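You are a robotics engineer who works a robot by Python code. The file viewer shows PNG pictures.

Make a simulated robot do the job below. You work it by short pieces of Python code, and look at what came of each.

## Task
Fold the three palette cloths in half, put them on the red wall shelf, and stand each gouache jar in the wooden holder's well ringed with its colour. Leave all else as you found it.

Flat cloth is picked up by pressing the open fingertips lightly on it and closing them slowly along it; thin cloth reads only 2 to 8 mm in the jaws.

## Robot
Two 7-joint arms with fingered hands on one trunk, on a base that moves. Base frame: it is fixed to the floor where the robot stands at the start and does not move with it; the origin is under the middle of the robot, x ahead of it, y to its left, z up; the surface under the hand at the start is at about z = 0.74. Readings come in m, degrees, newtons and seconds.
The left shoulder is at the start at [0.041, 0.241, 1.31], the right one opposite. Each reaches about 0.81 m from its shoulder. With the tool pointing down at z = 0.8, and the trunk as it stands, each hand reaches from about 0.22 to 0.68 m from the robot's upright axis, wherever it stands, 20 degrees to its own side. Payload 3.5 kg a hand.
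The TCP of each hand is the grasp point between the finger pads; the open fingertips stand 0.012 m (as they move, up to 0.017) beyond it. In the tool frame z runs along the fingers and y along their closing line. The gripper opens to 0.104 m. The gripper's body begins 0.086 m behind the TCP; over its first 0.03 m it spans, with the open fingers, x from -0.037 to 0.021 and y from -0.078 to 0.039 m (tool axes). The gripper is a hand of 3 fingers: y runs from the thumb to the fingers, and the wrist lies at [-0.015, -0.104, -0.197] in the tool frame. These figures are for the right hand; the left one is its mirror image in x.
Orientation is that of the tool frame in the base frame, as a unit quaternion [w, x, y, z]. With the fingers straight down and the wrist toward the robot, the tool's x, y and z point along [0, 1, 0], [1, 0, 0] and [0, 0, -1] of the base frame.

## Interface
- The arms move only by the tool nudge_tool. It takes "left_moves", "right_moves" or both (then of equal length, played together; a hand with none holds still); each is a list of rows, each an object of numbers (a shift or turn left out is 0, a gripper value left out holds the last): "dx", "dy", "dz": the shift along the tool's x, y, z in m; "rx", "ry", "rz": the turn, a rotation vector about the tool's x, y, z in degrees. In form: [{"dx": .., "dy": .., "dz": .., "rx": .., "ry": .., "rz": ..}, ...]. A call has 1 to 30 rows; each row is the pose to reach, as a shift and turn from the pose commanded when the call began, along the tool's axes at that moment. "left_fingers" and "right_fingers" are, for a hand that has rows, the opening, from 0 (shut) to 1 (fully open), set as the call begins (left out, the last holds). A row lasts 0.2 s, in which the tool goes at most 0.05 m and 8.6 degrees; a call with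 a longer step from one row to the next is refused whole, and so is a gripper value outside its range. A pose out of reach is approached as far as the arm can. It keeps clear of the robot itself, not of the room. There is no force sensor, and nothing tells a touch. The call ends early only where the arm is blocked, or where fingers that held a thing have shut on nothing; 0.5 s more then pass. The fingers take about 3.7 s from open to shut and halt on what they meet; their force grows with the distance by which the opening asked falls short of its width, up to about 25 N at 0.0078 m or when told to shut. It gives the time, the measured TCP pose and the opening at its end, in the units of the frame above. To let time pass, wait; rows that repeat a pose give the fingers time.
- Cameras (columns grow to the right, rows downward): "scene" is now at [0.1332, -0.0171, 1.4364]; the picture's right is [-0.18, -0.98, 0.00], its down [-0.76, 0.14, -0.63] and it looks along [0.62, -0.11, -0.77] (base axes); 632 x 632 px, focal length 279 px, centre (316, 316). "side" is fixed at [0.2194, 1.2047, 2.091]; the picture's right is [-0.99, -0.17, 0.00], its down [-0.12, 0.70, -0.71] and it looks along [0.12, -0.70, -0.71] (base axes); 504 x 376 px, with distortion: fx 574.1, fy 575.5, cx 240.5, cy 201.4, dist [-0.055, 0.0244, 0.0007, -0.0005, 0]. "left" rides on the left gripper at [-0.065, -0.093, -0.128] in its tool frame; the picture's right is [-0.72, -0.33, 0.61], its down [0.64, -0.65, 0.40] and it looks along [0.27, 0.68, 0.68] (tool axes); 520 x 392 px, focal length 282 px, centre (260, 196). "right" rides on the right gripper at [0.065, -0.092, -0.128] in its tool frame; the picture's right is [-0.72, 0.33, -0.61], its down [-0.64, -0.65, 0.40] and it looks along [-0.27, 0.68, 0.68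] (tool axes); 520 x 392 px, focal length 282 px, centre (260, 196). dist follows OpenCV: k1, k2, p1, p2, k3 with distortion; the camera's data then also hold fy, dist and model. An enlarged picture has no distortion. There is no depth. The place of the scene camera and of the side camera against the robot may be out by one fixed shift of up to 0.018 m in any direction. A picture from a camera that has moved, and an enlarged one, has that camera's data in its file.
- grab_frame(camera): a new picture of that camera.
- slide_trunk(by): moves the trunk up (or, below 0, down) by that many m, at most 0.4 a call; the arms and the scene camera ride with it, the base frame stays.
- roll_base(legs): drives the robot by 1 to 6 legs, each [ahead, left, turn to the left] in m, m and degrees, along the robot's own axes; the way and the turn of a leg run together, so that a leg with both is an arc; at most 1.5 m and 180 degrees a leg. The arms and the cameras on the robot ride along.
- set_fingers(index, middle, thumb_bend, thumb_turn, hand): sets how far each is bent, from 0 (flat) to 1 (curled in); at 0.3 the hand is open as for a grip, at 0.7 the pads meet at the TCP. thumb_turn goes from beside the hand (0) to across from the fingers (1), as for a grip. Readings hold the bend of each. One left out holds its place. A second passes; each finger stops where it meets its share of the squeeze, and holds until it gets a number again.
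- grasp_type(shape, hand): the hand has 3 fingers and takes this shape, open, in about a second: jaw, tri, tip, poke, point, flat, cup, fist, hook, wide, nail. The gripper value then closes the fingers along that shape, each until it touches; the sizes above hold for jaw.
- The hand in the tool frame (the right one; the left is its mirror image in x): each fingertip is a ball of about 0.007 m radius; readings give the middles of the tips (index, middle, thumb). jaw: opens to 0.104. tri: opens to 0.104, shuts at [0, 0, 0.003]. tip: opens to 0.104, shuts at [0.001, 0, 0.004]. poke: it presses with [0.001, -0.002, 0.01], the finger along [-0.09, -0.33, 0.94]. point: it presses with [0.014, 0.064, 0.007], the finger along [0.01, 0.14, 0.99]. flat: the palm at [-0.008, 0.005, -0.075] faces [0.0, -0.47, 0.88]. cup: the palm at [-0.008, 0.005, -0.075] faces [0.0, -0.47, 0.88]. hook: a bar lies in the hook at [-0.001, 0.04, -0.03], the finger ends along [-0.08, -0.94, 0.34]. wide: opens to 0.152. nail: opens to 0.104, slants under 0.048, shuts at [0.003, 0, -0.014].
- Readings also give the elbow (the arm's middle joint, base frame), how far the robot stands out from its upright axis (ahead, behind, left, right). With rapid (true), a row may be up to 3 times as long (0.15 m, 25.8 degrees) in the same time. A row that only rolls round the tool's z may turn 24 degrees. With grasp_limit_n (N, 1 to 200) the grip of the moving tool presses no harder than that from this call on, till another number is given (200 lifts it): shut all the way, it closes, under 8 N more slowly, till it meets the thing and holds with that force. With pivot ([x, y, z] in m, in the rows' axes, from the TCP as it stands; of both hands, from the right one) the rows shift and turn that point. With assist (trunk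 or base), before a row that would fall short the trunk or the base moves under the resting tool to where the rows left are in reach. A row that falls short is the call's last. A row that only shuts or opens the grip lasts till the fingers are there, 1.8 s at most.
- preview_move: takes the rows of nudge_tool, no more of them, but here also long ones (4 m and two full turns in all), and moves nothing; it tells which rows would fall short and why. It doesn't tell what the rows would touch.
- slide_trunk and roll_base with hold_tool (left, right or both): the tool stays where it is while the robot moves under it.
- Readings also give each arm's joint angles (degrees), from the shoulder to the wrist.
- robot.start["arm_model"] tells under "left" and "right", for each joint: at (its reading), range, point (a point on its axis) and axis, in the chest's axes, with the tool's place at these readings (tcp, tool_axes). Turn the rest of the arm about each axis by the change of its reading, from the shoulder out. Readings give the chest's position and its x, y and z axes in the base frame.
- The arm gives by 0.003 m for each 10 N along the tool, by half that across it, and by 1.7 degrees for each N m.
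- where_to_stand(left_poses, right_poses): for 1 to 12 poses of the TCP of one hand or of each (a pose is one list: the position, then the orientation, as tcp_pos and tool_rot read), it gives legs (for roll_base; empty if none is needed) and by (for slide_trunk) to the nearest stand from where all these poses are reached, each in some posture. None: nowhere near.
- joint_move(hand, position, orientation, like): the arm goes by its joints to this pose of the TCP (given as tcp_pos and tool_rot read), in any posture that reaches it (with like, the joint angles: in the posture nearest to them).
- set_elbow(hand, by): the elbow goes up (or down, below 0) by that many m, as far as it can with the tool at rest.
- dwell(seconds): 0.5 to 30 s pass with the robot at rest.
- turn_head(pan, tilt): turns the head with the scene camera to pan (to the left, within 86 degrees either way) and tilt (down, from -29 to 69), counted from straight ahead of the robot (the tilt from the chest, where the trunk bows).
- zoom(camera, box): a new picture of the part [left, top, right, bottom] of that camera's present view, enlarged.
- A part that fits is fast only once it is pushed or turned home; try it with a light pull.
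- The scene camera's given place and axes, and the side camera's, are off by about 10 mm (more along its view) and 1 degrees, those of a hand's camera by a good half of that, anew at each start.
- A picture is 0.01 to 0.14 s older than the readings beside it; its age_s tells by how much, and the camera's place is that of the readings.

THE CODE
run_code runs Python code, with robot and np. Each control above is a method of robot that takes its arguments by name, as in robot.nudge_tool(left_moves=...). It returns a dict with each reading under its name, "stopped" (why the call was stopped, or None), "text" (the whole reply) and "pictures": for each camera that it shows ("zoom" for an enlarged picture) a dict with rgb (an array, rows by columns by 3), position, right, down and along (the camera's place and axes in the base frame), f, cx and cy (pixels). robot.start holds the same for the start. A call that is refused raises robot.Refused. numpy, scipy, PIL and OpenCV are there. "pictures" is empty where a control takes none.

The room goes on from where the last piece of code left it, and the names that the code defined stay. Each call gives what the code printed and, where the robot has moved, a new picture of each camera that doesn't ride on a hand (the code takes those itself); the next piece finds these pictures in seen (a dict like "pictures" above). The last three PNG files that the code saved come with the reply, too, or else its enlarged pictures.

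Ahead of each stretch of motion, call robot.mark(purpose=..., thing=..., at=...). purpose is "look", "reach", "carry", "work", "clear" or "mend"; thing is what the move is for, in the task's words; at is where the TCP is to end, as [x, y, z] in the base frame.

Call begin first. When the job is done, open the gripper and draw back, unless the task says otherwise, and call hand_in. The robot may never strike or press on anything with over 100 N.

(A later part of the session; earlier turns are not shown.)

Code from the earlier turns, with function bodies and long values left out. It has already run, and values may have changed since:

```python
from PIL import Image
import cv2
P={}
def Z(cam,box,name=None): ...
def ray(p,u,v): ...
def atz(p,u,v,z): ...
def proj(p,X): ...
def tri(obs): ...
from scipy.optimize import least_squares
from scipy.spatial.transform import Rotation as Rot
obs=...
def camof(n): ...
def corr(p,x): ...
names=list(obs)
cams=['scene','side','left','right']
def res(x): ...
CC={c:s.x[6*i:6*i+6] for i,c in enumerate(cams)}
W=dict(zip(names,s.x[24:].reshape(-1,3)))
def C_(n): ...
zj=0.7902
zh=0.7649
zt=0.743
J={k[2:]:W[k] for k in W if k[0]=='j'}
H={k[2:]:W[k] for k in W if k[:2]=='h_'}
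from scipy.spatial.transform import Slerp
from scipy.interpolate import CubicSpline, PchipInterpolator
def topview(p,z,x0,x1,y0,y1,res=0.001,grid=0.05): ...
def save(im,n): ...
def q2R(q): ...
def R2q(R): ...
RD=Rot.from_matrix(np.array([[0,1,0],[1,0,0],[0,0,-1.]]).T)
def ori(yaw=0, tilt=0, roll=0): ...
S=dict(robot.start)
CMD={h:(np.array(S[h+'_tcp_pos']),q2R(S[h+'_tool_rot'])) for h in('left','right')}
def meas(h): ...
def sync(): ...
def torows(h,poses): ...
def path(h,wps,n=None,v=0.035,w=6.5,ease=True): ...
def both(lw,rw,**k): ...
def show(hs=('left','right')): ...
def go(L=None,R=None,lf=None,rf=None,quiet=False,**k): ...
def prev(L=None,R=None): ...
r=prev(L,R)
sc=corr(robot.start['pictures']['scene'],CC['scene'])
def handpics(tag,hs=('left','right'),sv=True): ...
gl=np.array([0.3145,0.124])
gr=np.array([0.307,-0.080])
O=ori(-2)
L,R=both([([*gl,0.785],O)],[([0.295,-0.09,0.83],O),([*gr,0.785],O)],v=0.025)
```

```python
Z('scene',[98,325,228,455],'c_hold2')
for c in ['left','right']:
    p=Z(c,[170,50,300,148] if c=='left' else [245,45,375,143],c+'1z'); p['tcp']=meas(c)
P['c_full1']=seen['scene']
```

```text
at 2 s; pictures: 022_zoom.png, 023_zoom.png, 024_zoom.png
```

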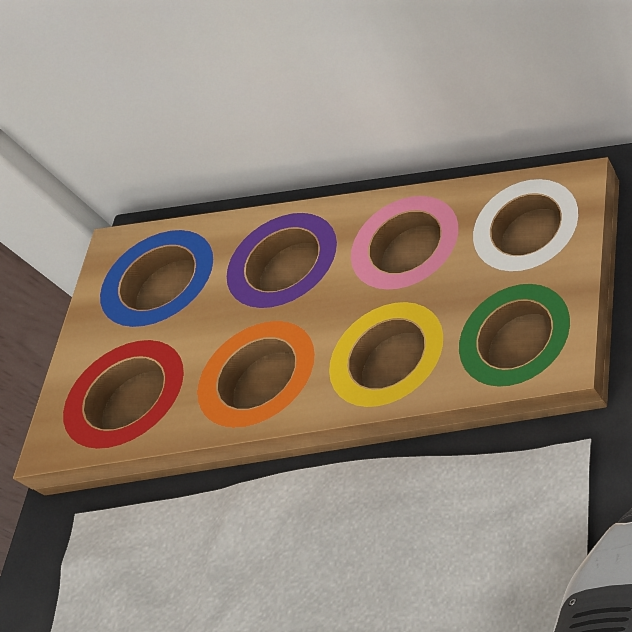

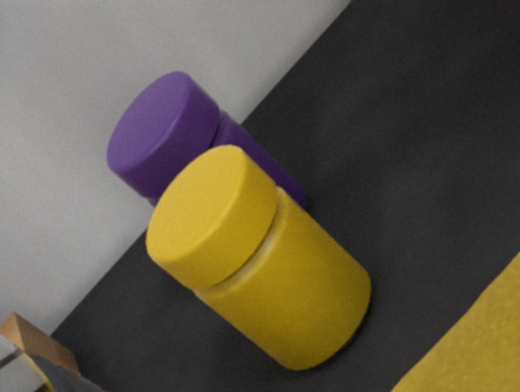

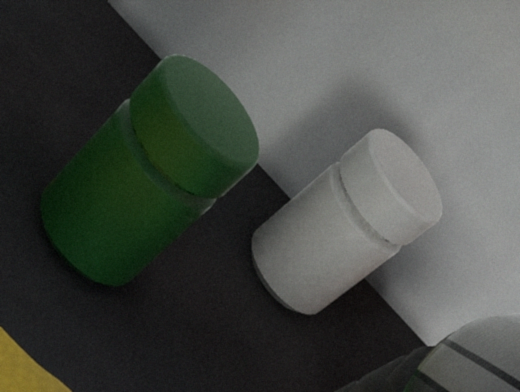

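```python
obs['j_yellow']+=[('left1z',197,204)]; obs['j_purple']+=[('left1z',148,119)]
obs['j_green']+=[('right1z',211,109)]; obs['j_white']+=[('right1z',406,176)]
obs['y_fl']+=[('left1',239.5,175)]
obs['hc_fr']+=[('left1z',15,312),('c_hold2',608,157)]
obs['hc_nl']=[('c_hold',26,375),('c_hold2',13,480)][:1]+[('s_hold',264,339)]
obs['hc_fl']+=[('c_hold2',94,229)]
obs['w_fr']+=[('c_hold2',591,438.5)]
obs['w_fl']=[('c_hold2',75,514),('s_white',73.5,290)]
for n,(u,v) in {'blue':(156.5,278),'purple':(282,260),'pink':(405,242),'white':(525.7,224.5),'red':(124,393.5),'green':(514.7,335)}.items(): obs['h_'+n]+=[('c_hold2',u,v)]
obs['h_yellow']=[('s_hold',268.3,151.7),('c_hold2',386.7,354)]
obs['h_orange']=[('s_hold',250,216.3),('c_hold2',256.5,373.5)]
def BA(zprior=0.02,verbose=True,extra=None):
    global CC,W,names
    names=list(obs)
    X0=np.array([W[n] if n in W else tri([(C_(c),u,v) for c,u,v in obs[n]])[0] for n in names])
    def res(x):
        C={c:x[6*i:6*i+6] for i,c in enumerate(cams)}
        X=x[24:].reshape(-1,3);r=[];cache={}
        for n,Xi in zip(names,X):
            for c,u,v in obs[n]:
                if c not in cache: cache[c]=corr(P[c],C[camof(c)])
                sg=1.0 if c[0] in 'cs' else max(0.7,P[c]['f']/600)
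                r+=list((proj(cache[c],Xi)-[u,v])/sg)
        for c in cams:
            s=(0.010,1.0) if c in('scene','side') else (0.004,0.5)
            r+=list(C[c][:3]/s[0])+list(C[c][3:]/np.radians(s[1]*0.7))
        D=dict(zip(names,X))
        for grp,s in [([n for n in names if n[0] in 'ywt'],0.001),([n for n in names if n[0]=='j'],0.0003),([n for n in names if n[0]=='h'],0.0003),([n for n in names if n[0]=='s'],0.0005)]:
            z=np.array([D[n][2] for n in grp]); r+=list((z-z.mean())/s)
        r.append((np.mean([D[n][2] for n in names if n[0] in 'ywt'])-0.743)/zprior)
        if extra: r+=list(extra(C,D))
        return np.array(r)
    s=least_squares(res,np.r_[np.concatenate([CC[c] for c in cams]),X0.ravel()],loss='soft_l1',x_scale=0.01)
    CC={c:s.x[6*i:6*i+6] for i,c in enumerate(cams)}
    W=dict(zip(names,s.x[24:].reshape(-1,3)))
    cov=np.linalg.pinv(s.jac.T@s.jac); sd=np.sqrt(np.diag(cov))
    print('cost',s.cost)
    for i,c in enumerate(cams): print(c,CC[c][:3],np.degrees(CC[c][3:]),sd[6*i:6*i+3])
    if verbose:
        for i,n in enumerate(names): print(n,W[n],sd[24+3*i:27+3*i],[np.round(proj(C_(c),W[n])-[u,v],1).tolist() for c,u,v in obs[n]])
BA()
for h in ['left','right']:
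    p=C_(h+'1'); im=cv2.resize(p['rgb'],None,fx=3,fy=3,interpolation=cv2.INTER_CUBIC)
    t,Rr=p['tcp']
    for tip in p['tips']:
        X=t+Rr.apply(tip); uv=proj(p,X)*3; rad=0.007*p['f']/((X-p['position'])@p['along'])*3
        cv2.circle(im,tuple(int(a) for a in uv),int(rad),(255,0,0),1)
    save(im[450:1150,500:1100],'tips_'+h)
```

```text
cost 46.65021332040297
scene [-0.003  -0.0043  0.0146] [ 0.3465 -0.834   0.1785] [0.0045 0.0045 0.0035]
side [-0.0018  0.0059  0.0068] [-0.2398 -0.2978  0.0517] [0.007  0.0057 0.0072]
left [-0.0045 -0.0046 -0.0001] [ 0.348   0.1262 -0.0898] [0.0047 0.0039 0.0029]
right [-0.0016  0.0052 -0.0014] [-0.0412 -0.2041  0.0247] [0.0035 0.005  0.0031]
y_fl [0.4395 0.1449 0.7468] [0.0038 0.0042 0.004 ] [[1.2, -0.6], [-1.1, 0.2], [-0.3, -0.3], [1.4, 0.4], [-0.1, 0.2], [-8.5, 9.1]]
y_fr [ 0.4309 -0.1032  0.7465] [0.004  0.0045 0.0041] [[-0.3, -0.1], [0.1, 0.4]]
y_nl [0.1865 0.1561 0.7459] [0.0039 0.004  0.0041] [[-0.4, -0.3], [0.3, 0.2], [0.2, -0.6]]
y_nr [ 0.1794 -0.0934  0.7463] [0.0039 0.0042 0.0041] [[0.3, -0.3], [-0.2, 0.0]]
w_nr [0.1823 0.1933 0.7464] [0.0039 0.004  0.0041] [[0.1, 0.0], [-0.0, 0.1]]
w_fr [0.4358 0.1841 0.7466] [0.0038 0.0041 0.0041] [[0.4, 0.6], [-0.2, 0.2], [0.3, -0.3]]
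t_fl [ 0.4354 -0.1406  0.7464] [0.004  0.0045 0.0041] [[0.1, -0.1], [-0.1, -0.0]]
t_fr [ 0.4274 -0.3913  0.7462] [0.0044 0.0054 0.0041] [[-0.3, -0.0], [0.2, -0.5]]
j_yellow [0.4864 0.0956 0.7931] [0.0038 0.0042 0.0038] [[-0.9, -0.2], [0.1, -0.3], [-0.2, 1.1], [1.0, -1.5]]
j_purple [0.5424 0.0941 0.7933] [0.0039 0.0043 0.0038] [[-0.5, -0.5], [-0.2, -0.2], [-0.0, 0.4], [2.9, 0.2]]
j_green [ 0.4925 -0.0459  0.7931] [0.0039 0.0044 0.0038] [[-0.6, 1.4], [1.0, 0.4], [-0.7, -0.6], [0.5, -0.6], [0.9, 0.8]]
j_white [ 0.5627 -0.1091  0.7932] [0.004  0.0046 0.0038] [[0.6, 1.0], [-0.0, 0.4], [-0.6, -1.1], [-0.6, -0.3]]
j_red [ 0.4894 -0.1599  0.7932] [0.004  0.0046 0.0038] [[0.9, 0.4], [-1.0, 0.1], [-0.4, -0.5]]
h_blue [0.5553 0.4117 0.7678] [0.004  0.0043 0.004 ] [[-0.3, 0.2], [0.3, 0.5], [0.5, -0.4]]
h_purple [0.5544 0.3475 0.7678] [0.004  0.0043 0.004 ] [[0.2, 0.2], [-0.1, 0.4], [0.0, -0.1]]
h_pink [0.5538 0.2833 0.7678] [0.0039 0.0042 0.004 ] [[0.3, 0.1], [-0.1, 0.3], [-0.1, 0.0]]
h_white [0.5531 0.2192 0.7678] [0.0039 0.0043 0.004 ] [[-0.2, -0.1], [-0.1, 0.1], [0.1, 0.2]]
h_green [0.4888 0.2197 0.7678] [0.0038 0.0042 0.004 ] [[0.4, 0.1], [-0.1, 0.3], [0.1, -0.5]]
h_red [0.491  0.4123 0.7677] [0.004  0.0042 0.004 ] [[0.6, -0.1], [0.1, -1.1], [-0.4, 0.0]]
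hc_fl [0.5919 0.4531 0.7678] [0.0042 0.0044 0.004 ] [[-0.4, -0.1], [-0.3, -0.0], [0.5, 0.4]]
hc_fr [0.5886 0.1768 0.7677] [0.0039 0.0043 0.004 ] [[-0.1, -0.2], [-0.2, -0.5], [0.1, -1.1], [-0.4, 0.7]]
hc_nl [0.4561 0.4543 0.7678] [0.004  0.0042 0.004 ] [[0.1, 0.5], [-0.7, -0.1]]
sh_fl [ 0.6112 -0.1034  1.1013] [0.0041 0.0047 0.004 ] [[-0.1, -0.3], [0.3, -0.0]]
sh_fr [ 0.6072 -0.4233  1.1013] [0.0046 0.0056 0.004 ] [[-0.3, -0.1], [0.4, -0.8]]
sh_nl [ 0.3226 -0.0987  1.1015] [0.0039 0.0044 0.004 ] [[0.2, 0.4], [-1.0, 0.4]]
sh_nr [ 0.3188 -0.4173  1.1014] [0.0044 0.0053 0.004 ] [[0.2, -0.2], [-0.0, 1.0]]
w_fl [0.442  0.4338 0.746 ] [0.004  0.0042 0.0041] [[-0.1, -0.0], [0.0, -0.3]]
h_yellow [0.4895 0.284  0.7677] [0.0039 0.0042 0.004 ] [[0.3, -0.2], [-0.2, -0.2]]
h_orange [0.4904 0.3481 0.7677] [0.0039 0.0042 0.004 ] [[0.3, -0.1], [-0.1, -0.2]]
at 2 s; pictures: tips_left.png, tips_right.png
```

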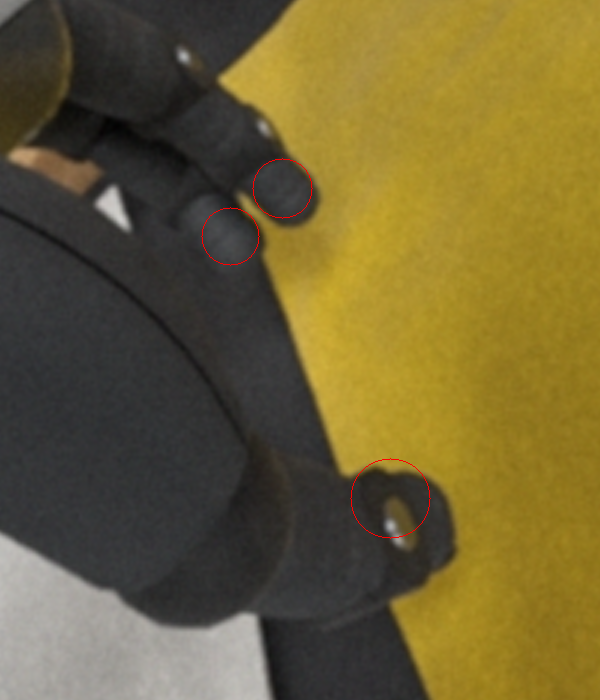

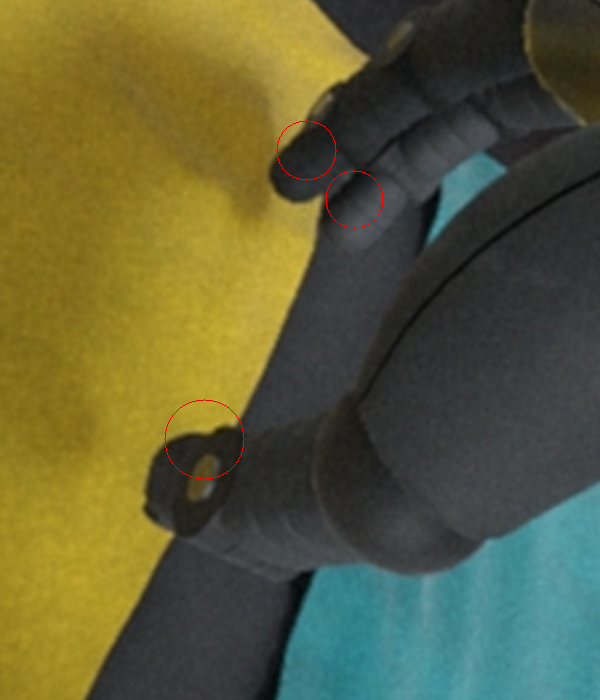

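```python
obs['y_fl']=[o for o in obs['y_fl'] if o[0]!='left1']
p=Z('left',[200,160,330,258],'left1t'); p['tcp']=meas('left'); p['tips']=S['left_fingertips']
p=Z('right',[200,160,330,258],'right1t'); p['tcp']=meas('right'); p['tips']=S['right_fingertips']
for h in ['left','right']:
    p=P[h+'1t'];t,Rr=p['tcp']
    print(h,[proj(p,t+Rr.apply(tip)) for tip in p['tips']],[proj(C_(h+'1t'),t+Rr.apply(tip)) for tip in p['tips']])
    im=np.clip((p['rgb']/255.)**0.55*255,0,255).astype('u1')
    save(cv2.resize(im,None,fx=2,fy=2,interpolation=cv2.INTER_CUBIC),'tips_'+h)
```

```text
left [array([219.403 , 177.0333]), array([151.4372, 242.1045]), array([355.0248, 580.544 ])] [array([243.2904, 210.9356]), array([174.5414, 275.3015]), array([387.364 , 624.5683])]
right [array([261.6776, 192.5135]), array([327.0395, 256.6141]), array([122.0707, 591.0214])] [array([274.7504, 161.1379]), array([339.5178, 225.4309]), array([139.701 , 545.5077])]
at 2 s; pictures: tips_left.png, tips_right.png
```

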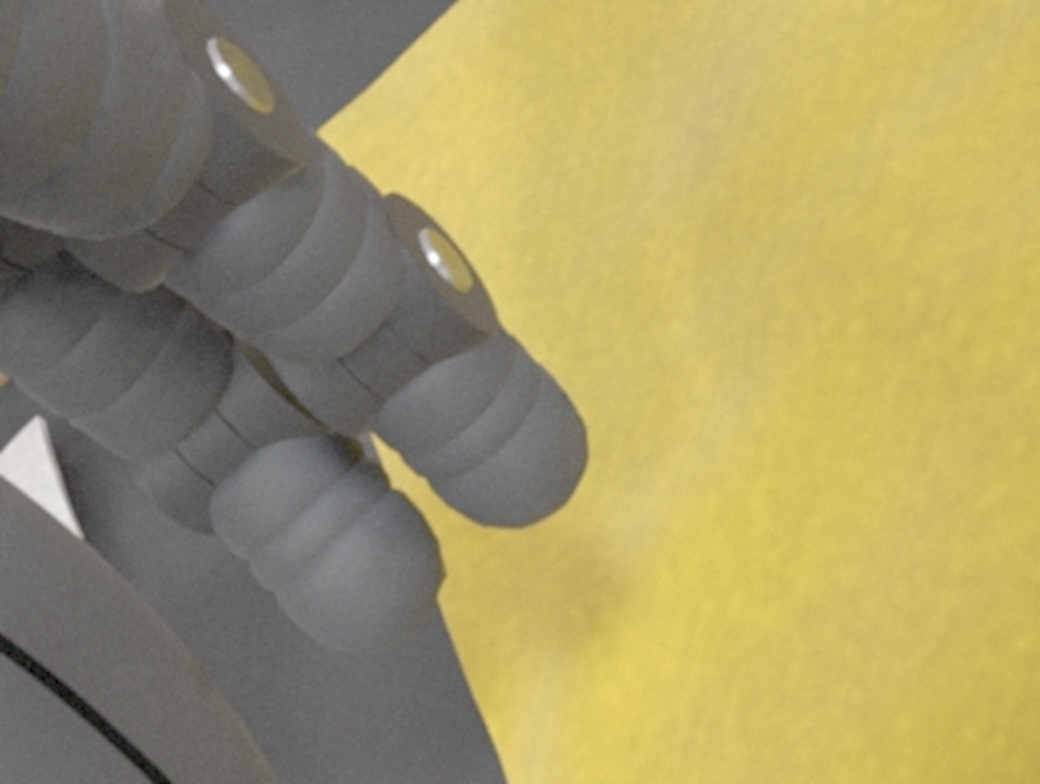

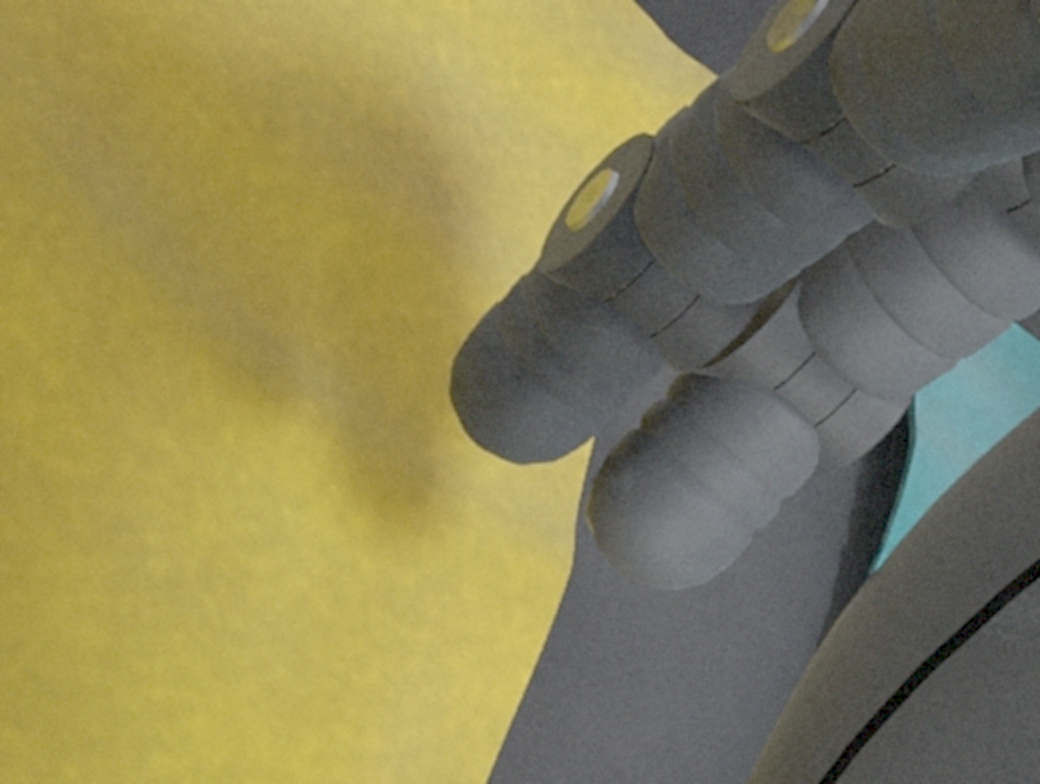

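```python
TIPOBS=[('left1t',0,253.5,223),('left1t',1,181,285),('right1t',0,265,192),('right1t',1,334.5,254)]
def extra(C,D):
    r=[]
    for c,i,u,v in TIPOBS:
        p=P[c];t,Rr=p['tcp']
        r+=list((proj(corr(p,C[camof(c)]),t+Rr.apply(p['tips'][i]))-[u,v])/3)
    return r
BA(extra=extra)
print(np.array(extra(CC,W))*3)
save(topview(C_('c_near'),W['y_fl'][2],0.14,0.48,-0.16,0.22,0.0005),'top_y')
```

```text
cost 25.11133261683346
scene [-0.0048 -0.0069  0.018 ] [ 0.3414 -0.8987  0.1468] [0.0024 0.0027 0.0022]
side [-0.0036  0.0053  0.0111] [-0.2622 -0.3557  0.0166] [0.0068 0.005  0.0063]
left [-0.0053 -0.0064  0.0021] [ 0.3366 -0.1488 -0.179 ] [0.0009 0.0013 0.0017]
right [0.0006 0.     0.0007] [-0.1387 -0.4734 -0.0311] [0.001  0.0011 0.0018]
y_fl [0.4426 0.1466 0.7487] [0.0016 0.001  0.002 ] [[0.2, -0.6], [-1.1, 0.3], [-0.3, -0.2], [0.6, 0.9], [-0.3, 0.1]]
y_fr [ 0.4343 -0.1011  0.748 ] [0.0018 0.001  0.0022] [[-0.4, -0.1], [0.1, 0.4]]
y_nl [0.1905 0.1569 0.7473] [0.0014 0.0014 0.0022] [[-0.4, -0.2], [0.3, 0.1], [0.2, -0.7]]
y_nr [ 0.1837 -0.0917  0.7479] [0.0013 0.0011 0.0022] [[0.2, -0.3], [-0.2, 0.0]]
w_nr [0.1864 0.1941 0.7479] [0.0014 0.0014 0.0021] [[0.0, 0.0], [-0.1, 0.0]]
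w_fr [0.4389 0.1851 0.748 ] [0.0016 0.001  0.002 ] [[0.4, 0.5], [-0.4, 0.3], [0.5, -0.3]]
t_fl [ 0.4388 -0.1384  0.7479] [0.0019 0.001  0.0022] [[0.0, -0.1], [-0.1, 0.1]]
t_fr [ 0.4311 -0.3881  0.7477] [0.0024 0.0024 0.0022] [[-0.3, -0.0], [0.3, -0.6]]
j_yellow [0.4894 0.0967 0.7942] [0.0016 0.0008 0.0015] [[-0.3, -0.1], [0.2, -0.4], [-0.1, 1.2], [-0.1, -1.8]]
j_purple [0.5454 0.0954 0.7944] [0.0018 0.0009 0.0015] [[-0.3, -0.6], [-0.2, -0.3], [-0.0, 0.5], [2.0, 0.4]]
j_green [ 0.4961 -0.0441  0.7943] [0.0017 0.0008 0.0015] [[-0.6, 1.0], [0.8, 0.3], [-1.0, -0.6], [0.7, -0.4], [0.3, 1.6]]
j_white [ 0.5658 -0.1068  0.7943] [0.002  0.001  0.0015] [[0.5, 1.1], [-0.0, 0.5], [-0.6, -0.8], [-0.2, -0.2]]
j_red [ 0.4928 -0.1576  0.7943] [0.0019 0.0011 0.0015] [[0.8, 0.4], [-1.0, 0.1], [-0.3, -0.4]]
h_blue [0.5578 0.4121 0.7692] [0.0022 0.0018 0.0018] [[-0.3, 0.2], [0.3, 0.6], [0.5, -0.4]]
h_purple [0.557  0.3481 0.7692] [0.0021 0.0016 0.0018] [[0.2, 0.2], [-0.1, 0.4], [0.0, -0.1]]
h_pink [0.5565 0.2841 0.7692] [0.002  0.0014 0.0018] [[0.3, 0.1], [-0.1, 0.3], [-0.1, 0.0]]
h_white [0.5558 0.2202 0.7692] [0.0019 0.0012 0.0018] [[-0.2, -0.2], [-0.1, 0.1], [0.1, 0.1]]
h_green [0.4917 0.2206 0.7692] [0.0017 0.0011 0.0018] [[0.4, 0.0], [-0.2, 0.4], [0.1, -0.5]]
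h_red [0.4937 0.4127 0.7692] [0.0021 0.0018 0.0018] [[0.5, -0.1], [0.3, -1.3], [-0.5, 0.0]]
hc_fl [0.5942 0.4534 0.7692] [0.0024 0.002  0.0018] [[-0.4, -0.1], [-0.3, 0.0], [0.5, 0.4]]
hc_fr [0.5912 0.178  0.7691] [0.002  0.0012 0.0018] [[-0.1, -0.2], [-0.1, -0.5], [-0.0, -1.0], [-0.4, 0.7]]
hc_nl [0.4589 0.4544 0.7692] [0.0022 0.0019 0.0018] [[0.1, 0.5], [-0.7, -0.1]]
sh_fl [ 0.614  -0.1014  1.1014] [0.0025 0.0016 0.002 ] [[-0.1, -0.3], [0.3, 0.0]]
sh_fr [ 0.6103 -0.42    1.1014] [0.0032 0.0027 0.002 ] [[-0.3, -0.1], [0.4, -0.7]]
sh_nl [ 0.3264 -0.097   1.1016] [0.0021 0.0016 0.002 ] [[0.2, 0.4], [-1.1, 0.4]]
sh_nr [ 0.323  -0.4142  1.1015] [0.0026 0.0025 0.002 ] [[0.2, -0.2], [-0.0, 1.1]]
w_fl [0.4448 0.434  0.7475] [0.0021 0.0018 0.002 ] [[-0.1, -0.0], [0.0, -0.3]]
h_yellow [0.4924 0.2847 0.7691] [0.0018 0.0013 0.0018] [[0.3, -0.3], [-0.2, -0.2]]
h_orange [0.4931 0.3486 0.7692] [0.002  0.0015 0.0018] [[0.3, -0.1], [-0.1, -0.2]]
[-0.551  -0.9096  2.2426  1.7501  2.4751 -2.2199 -1.3672  0.1758]
at 2 s; pictures: top_y.png
```

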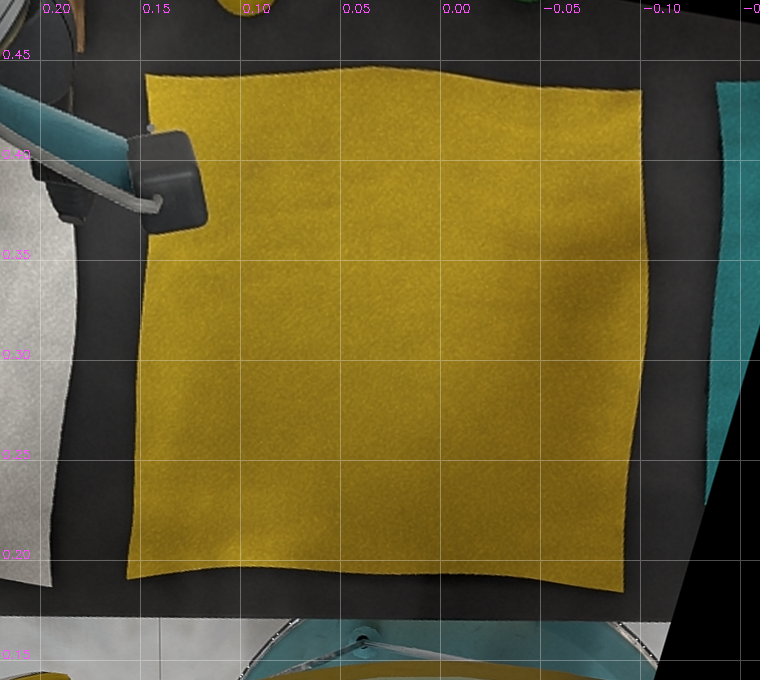

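```python
gl=np.array([0.3183,0.125]); gr=np.array([0.311,-0.078]); O=ori(-2,1)
L,R=both([([*gl,0.765],O),([*gl,0.757],O)],[([*gr,0.7655],O),([*gr,0.7575],O)],v=0.008)
go(L,R)
handpics('2')
```

```text
t 3.7 stopped None base [-0.0005, -0.0018, 0.1] chest [0.0212, -0.0, 1.3115]
left [0.3182 0.1248 0.7574] err [-0.0001 -0.0002  0.0004] [ 0.1  -0.06  0.06] gap 0.057 bend [0.48, 0.48, 0.48, 1.0] 
   tips [[-0.006, 0.0361, 0.0039], [0.0114, 0.0358, 0.0045], [0.0002, -0.036, 0.0027]] elbow [-0.02, 0.288, 1.017] q [-13.1, 11.8, -30.5, 102.7, -22.1, -51.1, 40.0]
right [ 0.3107 -0.0776  0.7572] err [-0.0003  0.0004 -0.0003] [0.02 0.35 0.06] gap 0.0552 bend [0.48, 0.48, 0.49, 1.0] 
   tips [[0.0052, 0.0357, 0.0038], [-0.0116, 0.0349, 0.0042], [0.0004, -0.0361, 0.0021]] elbow [0.011, -0.284, 1.012] q [-6.4, 12.0, -44.4, 99.1, -29.7, -60.1, 57.6]
at 4 s; pictures: scene, side, left2.png, right2.png
```

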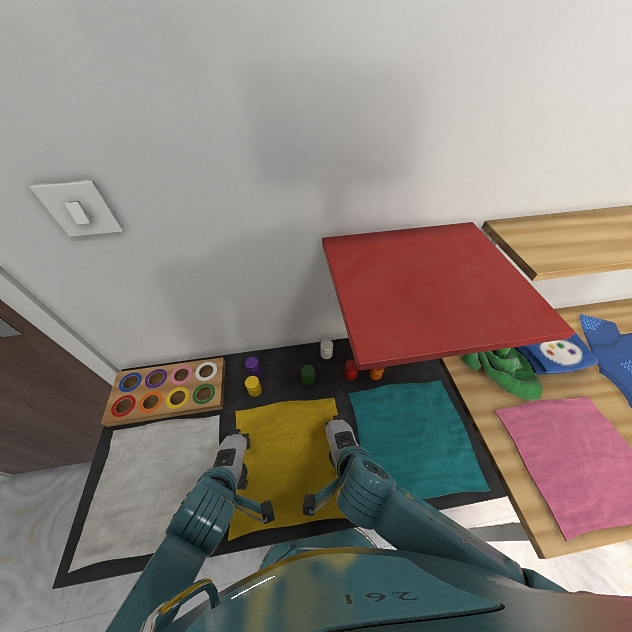

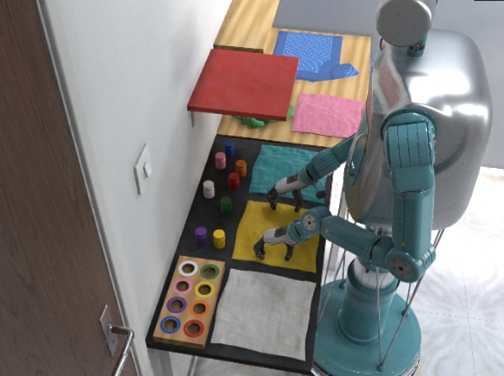

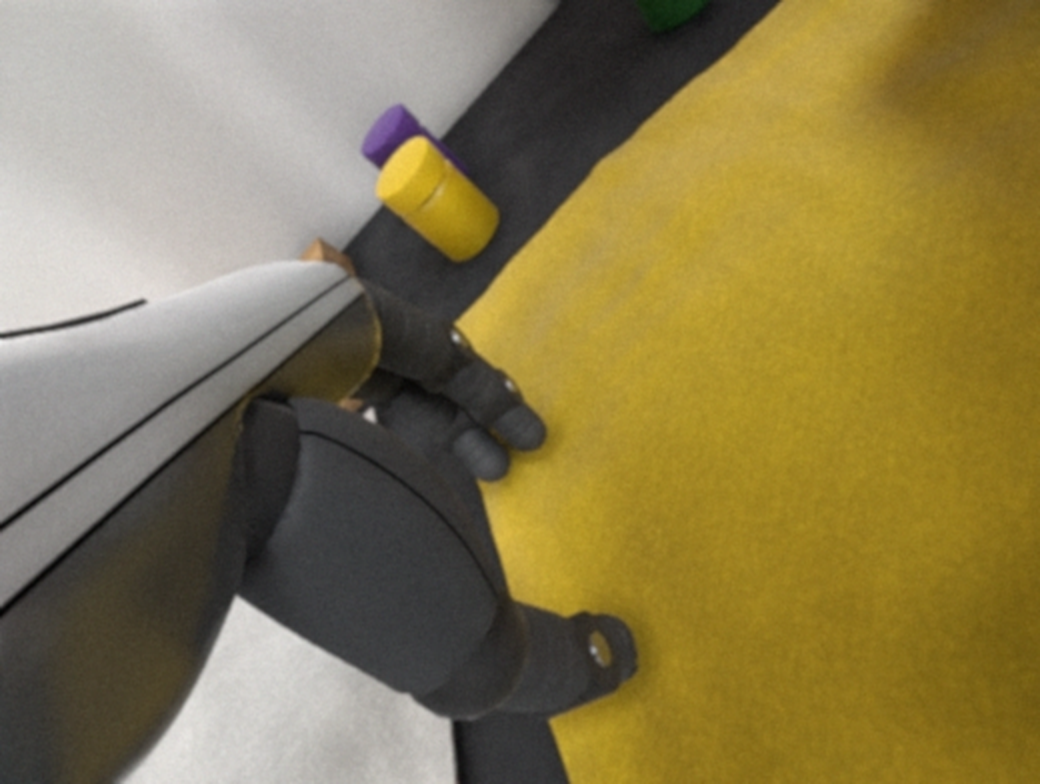

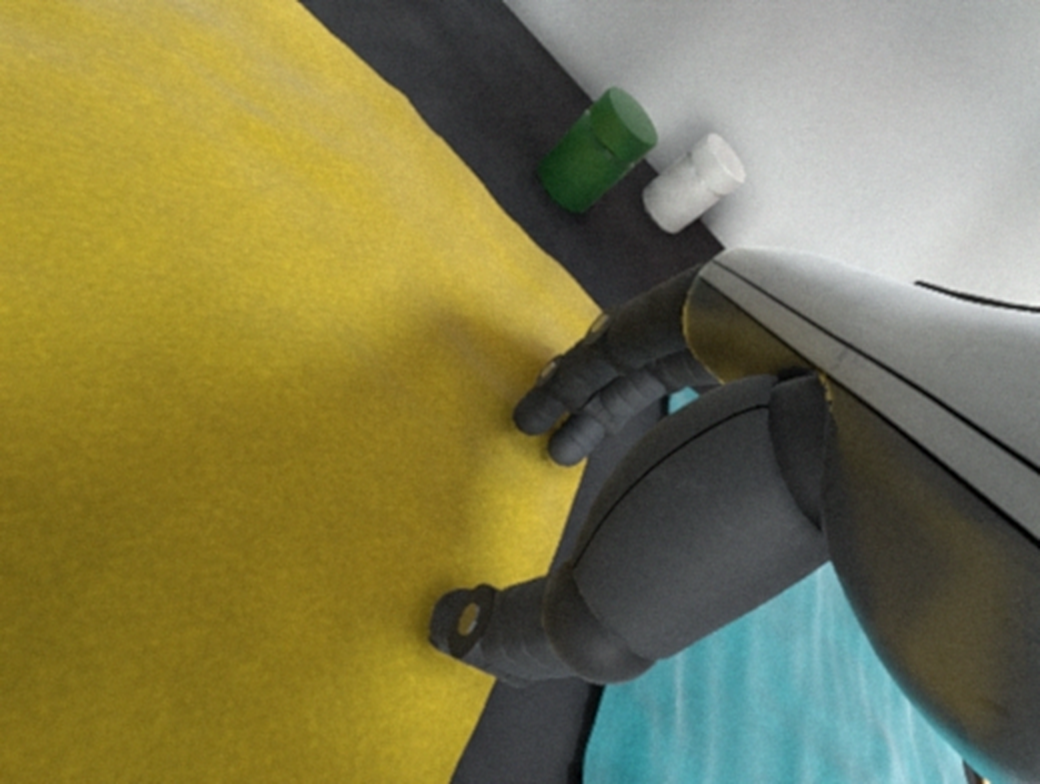

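```python
L=[([*gl,0.754],O)];R=[([*gr,0.7545],O)]
L=[(np.array(p),o) for p,o in L];R=[(np.array(p),o) for p,o in R]
go(L,R)
```

```text
t 4.4 stopped None base [-0.0005, -0.0018, 0.1] chest [0.0211, -0.0, 1.3115]
left [0.3181 0.1249 0.7538] err [-0.0002 -0.0001 -0.0002] [ 0.1  -0.06  0.06] gap 0.057 bend [0.48, 0.48, 0.48, 1.0] 
   tips [[-0.006, 0.0361, 0.0039], [0.0114, 0.0358, 0.0045], [0.0002, -0.036, 0.0027]] elbow [-0.019, 0.287, 1.017] q [-13.0, 11.7, -30.4, 101.8, -22.4, -50.4, 40.3]
right [ 0.3105 -0.0776  0.7543] err [-0.0005  0.0004 -0.0002] [0.18 0.19 0.06] gap 0.0552 bend [0.48, 0.48, 0.49, 1.0] 
   tips [[0.0052, 0.0357, 0.0038], [-0.0116, 0.0349, 0.0042], [0.0004, -0.0361, 0.0021]] elbow [0.011, -0.283, 1.012] q [-6.3, 11.9, -44.4, 98.4, -29.9, -59.6, 57.9]
at 4 s; pictures: scene, side
```

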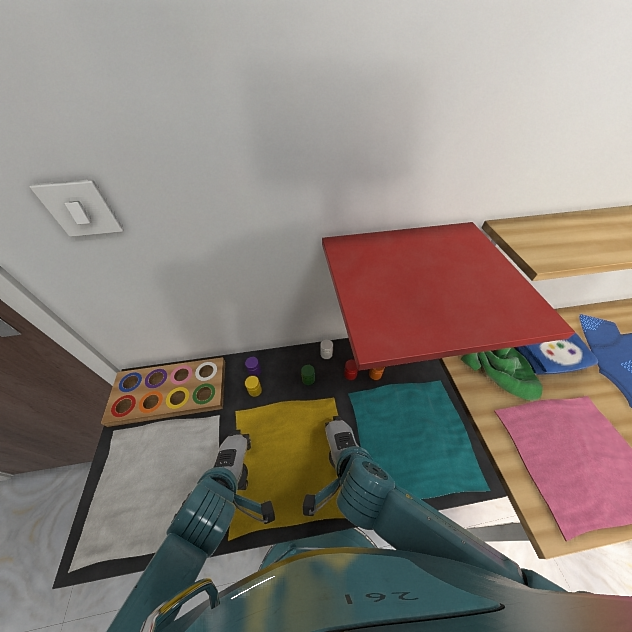

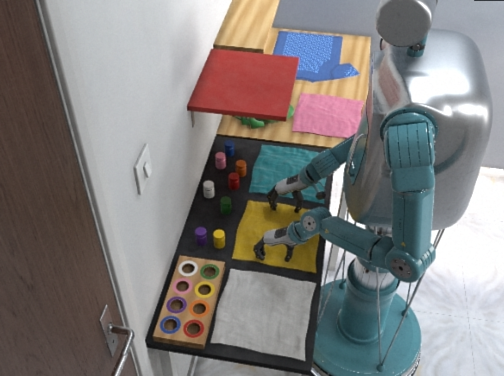

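```python
handpics('3',sv=False)
go([(np.array([*gl,0.7515]),O)],[(np.array([*gr,0.7518]),O)])
handpics('4',sv=False)
for h in ['left','right']:
    a=P[h+'3']['rgb'].astype(float);b=P[h+'4']['rgb'].astype(float)
    save(np.clip(128+(b-a)*3,0,255).astype('u1'),'diff'+h)
```

```text
t 5.1 stopped None base [-0.0005, -0.0018, 0.1] chest [0.0209, -0.0001, 1.3116]
left [0.3183 0.1247 0.7529] err [ 0.     -0.0003  0.0014] [0.1  0.11 0.06] gap 0.057 bend [0.48, 0.48, 0.48, 1.0] 
   tips [[-0.006, 0.0361, 0.0039], [0.0114, 0.0346, 0.0048], [0.0002, -0.036, 0.0027]] elbow [-0.019, 0.287, 1.017] q [-12.9, 11.6, -30.4, 101.5, -22.3, -50.3, 40.3]
right [ 0.3107 -0.078   0.7528] err [-0.0003  0.      0.001 ] [0.02 0.35 0.06] gap 0.0552 bend [0.48, 0.48, 0.49, 1.0] 
   tips [[0.0052, 0.0357, 0.0038], [-0.0116, 0.0349, 0.0042], [0.0004, -0.0361, 0.0021]] elbow [0.011, -0.283, 1.012] q [-6.3, 11.9, -44.3, 98.0, -29.8, -59.3, 58.0]
at 5 s; pictures: scene, side, diffleft.png, diffright.png
```

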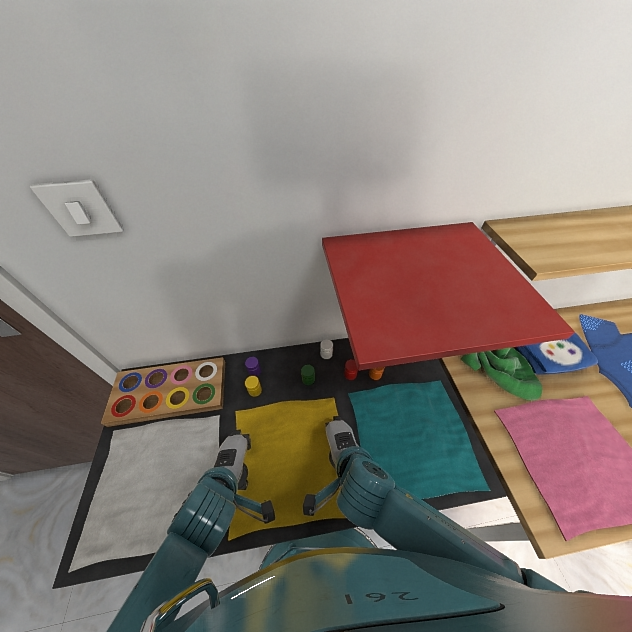

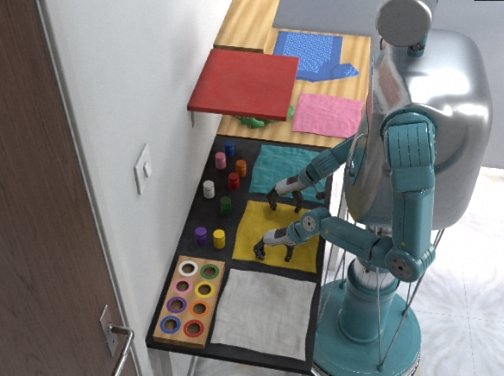

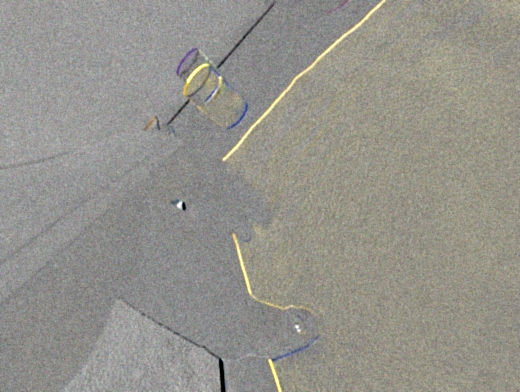

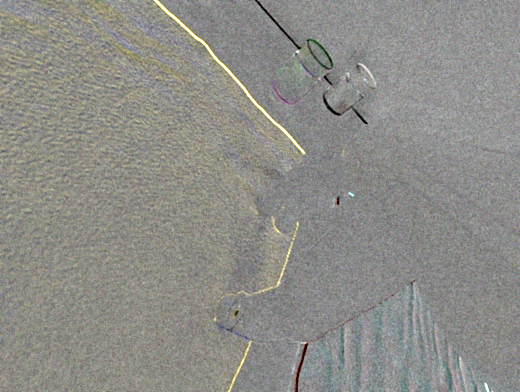

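```python
robot.mark(purpose='work',thing='yellow palette cloth: pinch the midline and fold it in half',at=[0.318,0.125,0.752])
go([CMD['left']]*10,[CMD['right']]*10,lf=0,rf=0)
handpics('5')
```

```text
t 9.7 stopped None base [-0.0005, -0.0018, 0.1] chest [0.021, -0.0, 1.3115]
left [0.3179 0.1247 0.7522] err [-0.0004 -0.0003  0.0007] [0.1  0.11 0.06] gap 0.0 bend [0.71, 0.73, 0.64, 1.0] 
   tips [[-0.0063, -0.0023, 0.0019], [0.0112, -0.0038, 0.0016], [0.0003, -0.0139, 0.0019]] elbow [-0.019, 0.287, 1.017] q [-13.0, 11.6, -30.4, 101.4, -22.5, -50.1, 40.4]
right [ 0.3107 -0.0776  0.7523] err [-0.0003  0.0004  0.0005] [0.02 0.03 0.06] gap 0.0 bend [0.72, 0.72, 0.63, 1.0] 
   tips [[0.006, -0.0008, 0.0034], [-0.0111, -0.003, 0.0031], [-0.0001, -0.0132, 0.002]] elbow [0.011, -0.283, 1.012] q [-6.4, 11.8, -44.4, 97.8, -30.4, -59.0, 58.3]
at 10 s; pictures: scene, side, left5.png, right5.png
```

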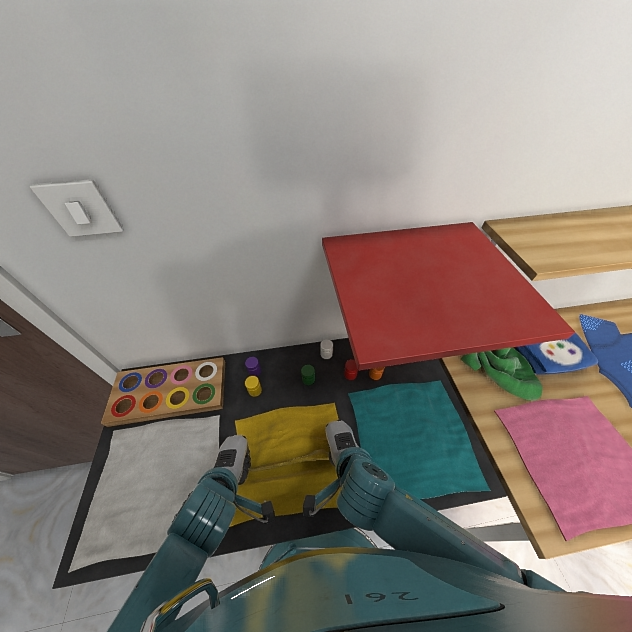

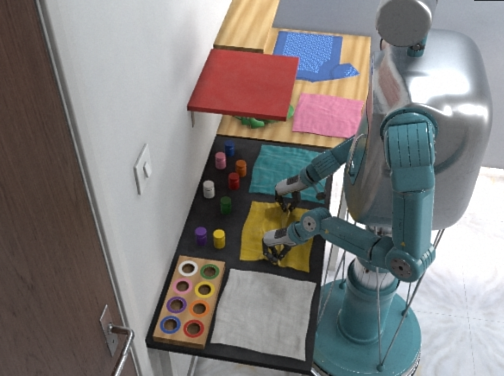

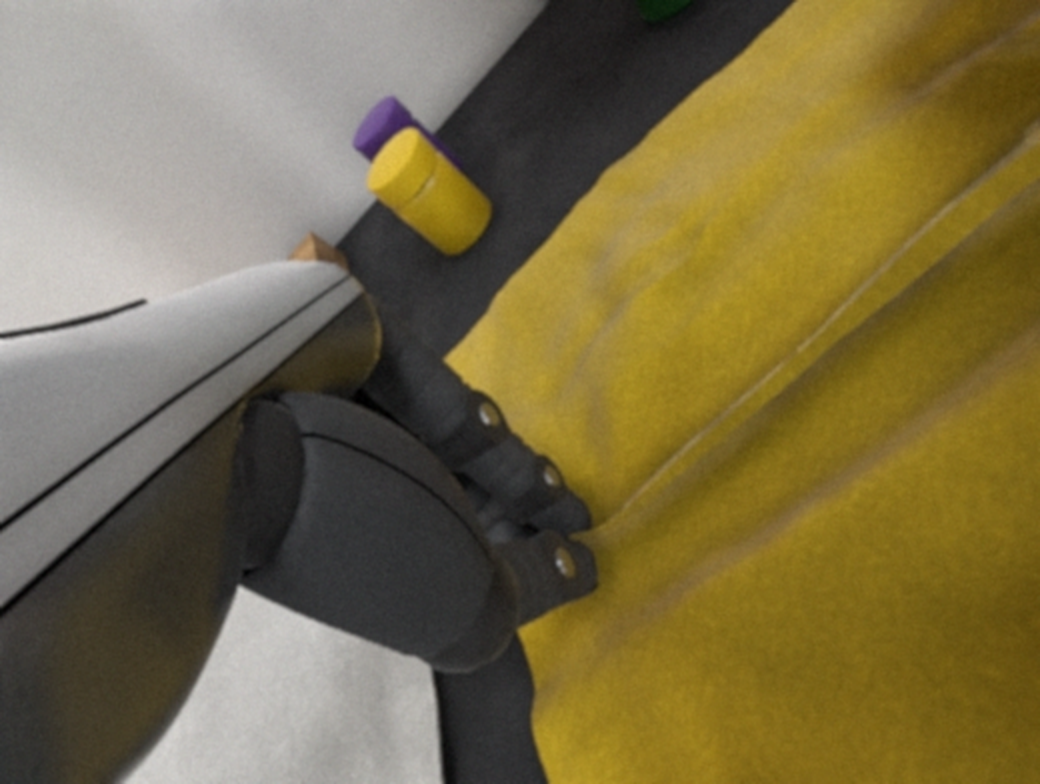

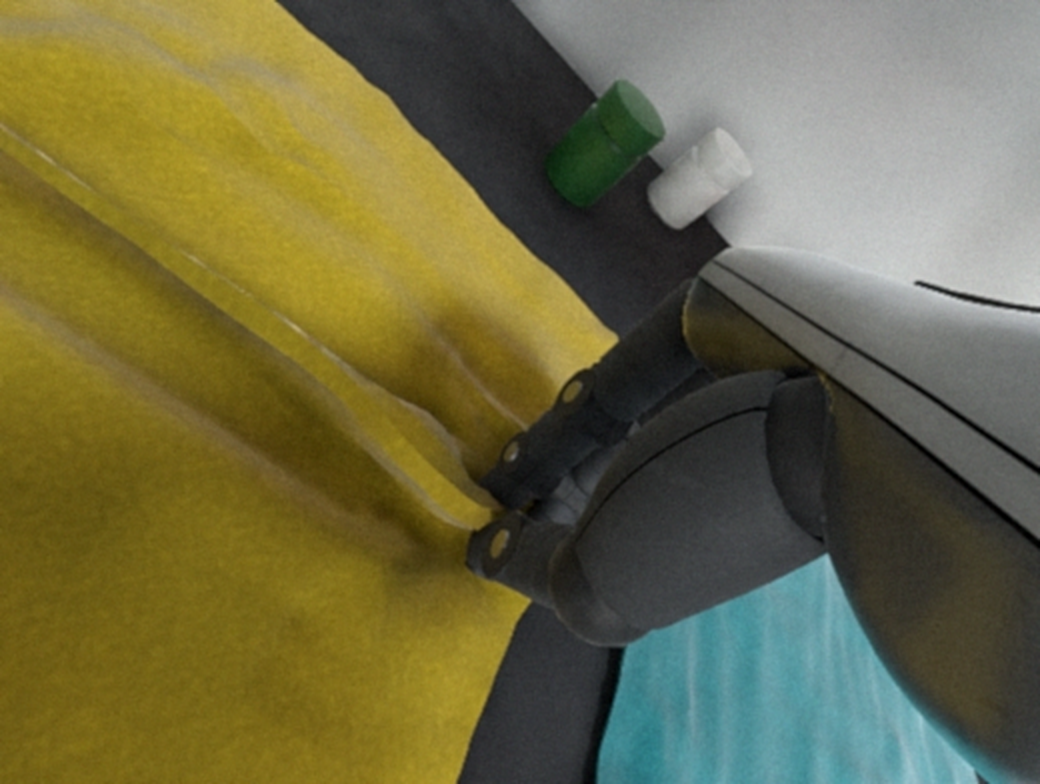

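```python
Z('scene',[200,385,380,565],'c_y5'); 
save(topview(C_('c_y5'),0.747,0.14,0.48,-0.16,0.22,0.0005),'top_y')
p=Z('left',[240,215,344,293]); save(np.clip((p['rgb']/255.)**0.6*255,0,255).astype('u1'),'zl')
p=Z('right',[200,210,304,288]); save(np.clip((p['rgb']/255.)**0.6*255,0,255).astype('u1'),'zr')
```

```text
at 10 s; pictures: top_y.png, zl.png, zr.png
```

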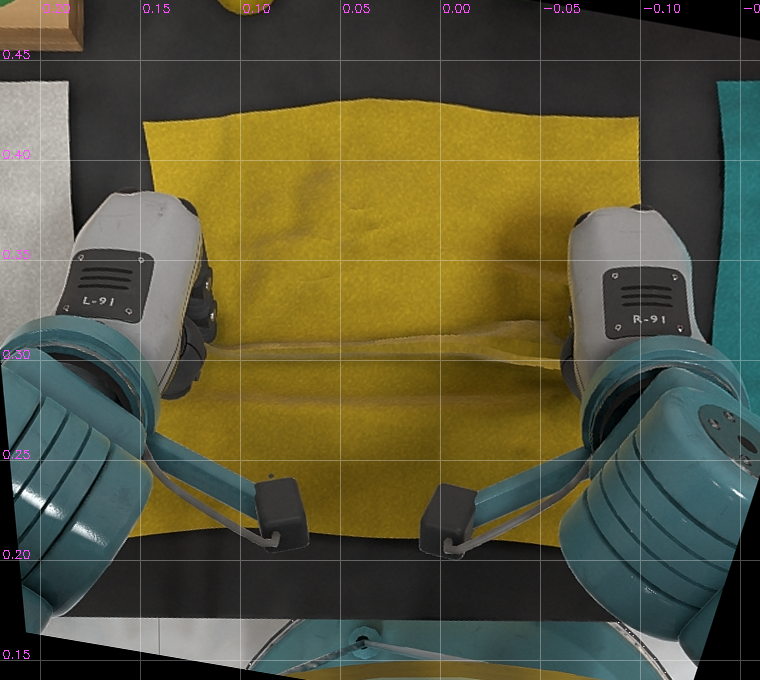

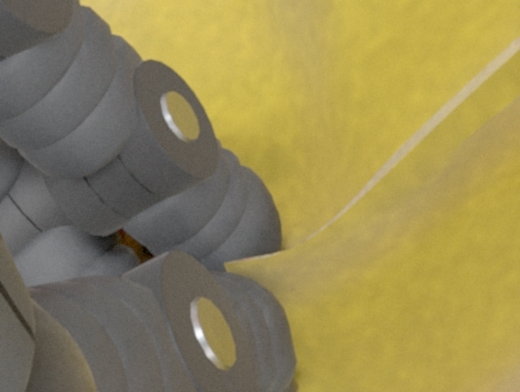

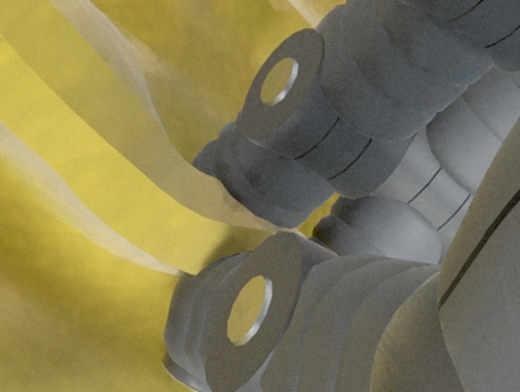

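```python
robot.mark(purpose='mend',thing='yellow palette cloth: pinch is 1 cm off the middle',at=[0.327,0.125,0.758])
L=[CMD['left']]*7+path('left',[([*gl,0.758],O)],n=2,ease=False)
R=[CMD['right']]*7+path('right',[([*gr,0.758],O)],n=2,ease=False)
go(L,R,lf=0.55,rf=0.55)
Z('scene',[200,385,380,565],'c_y6'); 
save(topview(C_('c_y6'),0.746,0.14,0.48,-0.16,0.22,0.0005),'top_y')
handpics('6')
```

```text
t 12.9 stopped None base [-0.0005, -0.0018, 0.1] chest [0.0211, -0.0, 1.3115]
left [0.3181 0.1251 0.7574] err [-0.0002  0.0001 -0.0006] [ 0.1  -0.06  0.06] gap 0.0544 bend [0.49, 0.49, 0.5, 1.0] 
   tips [[-0.0058, 0.0349, 0.0031], [0.0113, 0.0343, 0.0029], [0.0001, -0.0358, 0.0032]] elbow [-0.02, 0.288, 1.017] q [-13.2, 11.8, -30.4, 102.7, -22.1, -51.1, 39.9]
right [ 0.3107 -0.0782  0.7575] err [-0.0003 -0.0002 -0.0005] [0.02 0.03 0.06] gap 0.058 bend [0.48, 0.48, 0.48, 1.0] 
   tips [[0.0063, 0.035, 0.0044], [-0.0108, 0.0358, 0.0047], [0.0001, -0.037, 0.0025]] elbow [0.01, -0.284, 1.012] q [-6.6, 12.0, -44.3, 99.2, -30.0, -59.9, 57.6]
at 13 s; pictures: scene, side, top_y.png, left6.png, right6.png
```

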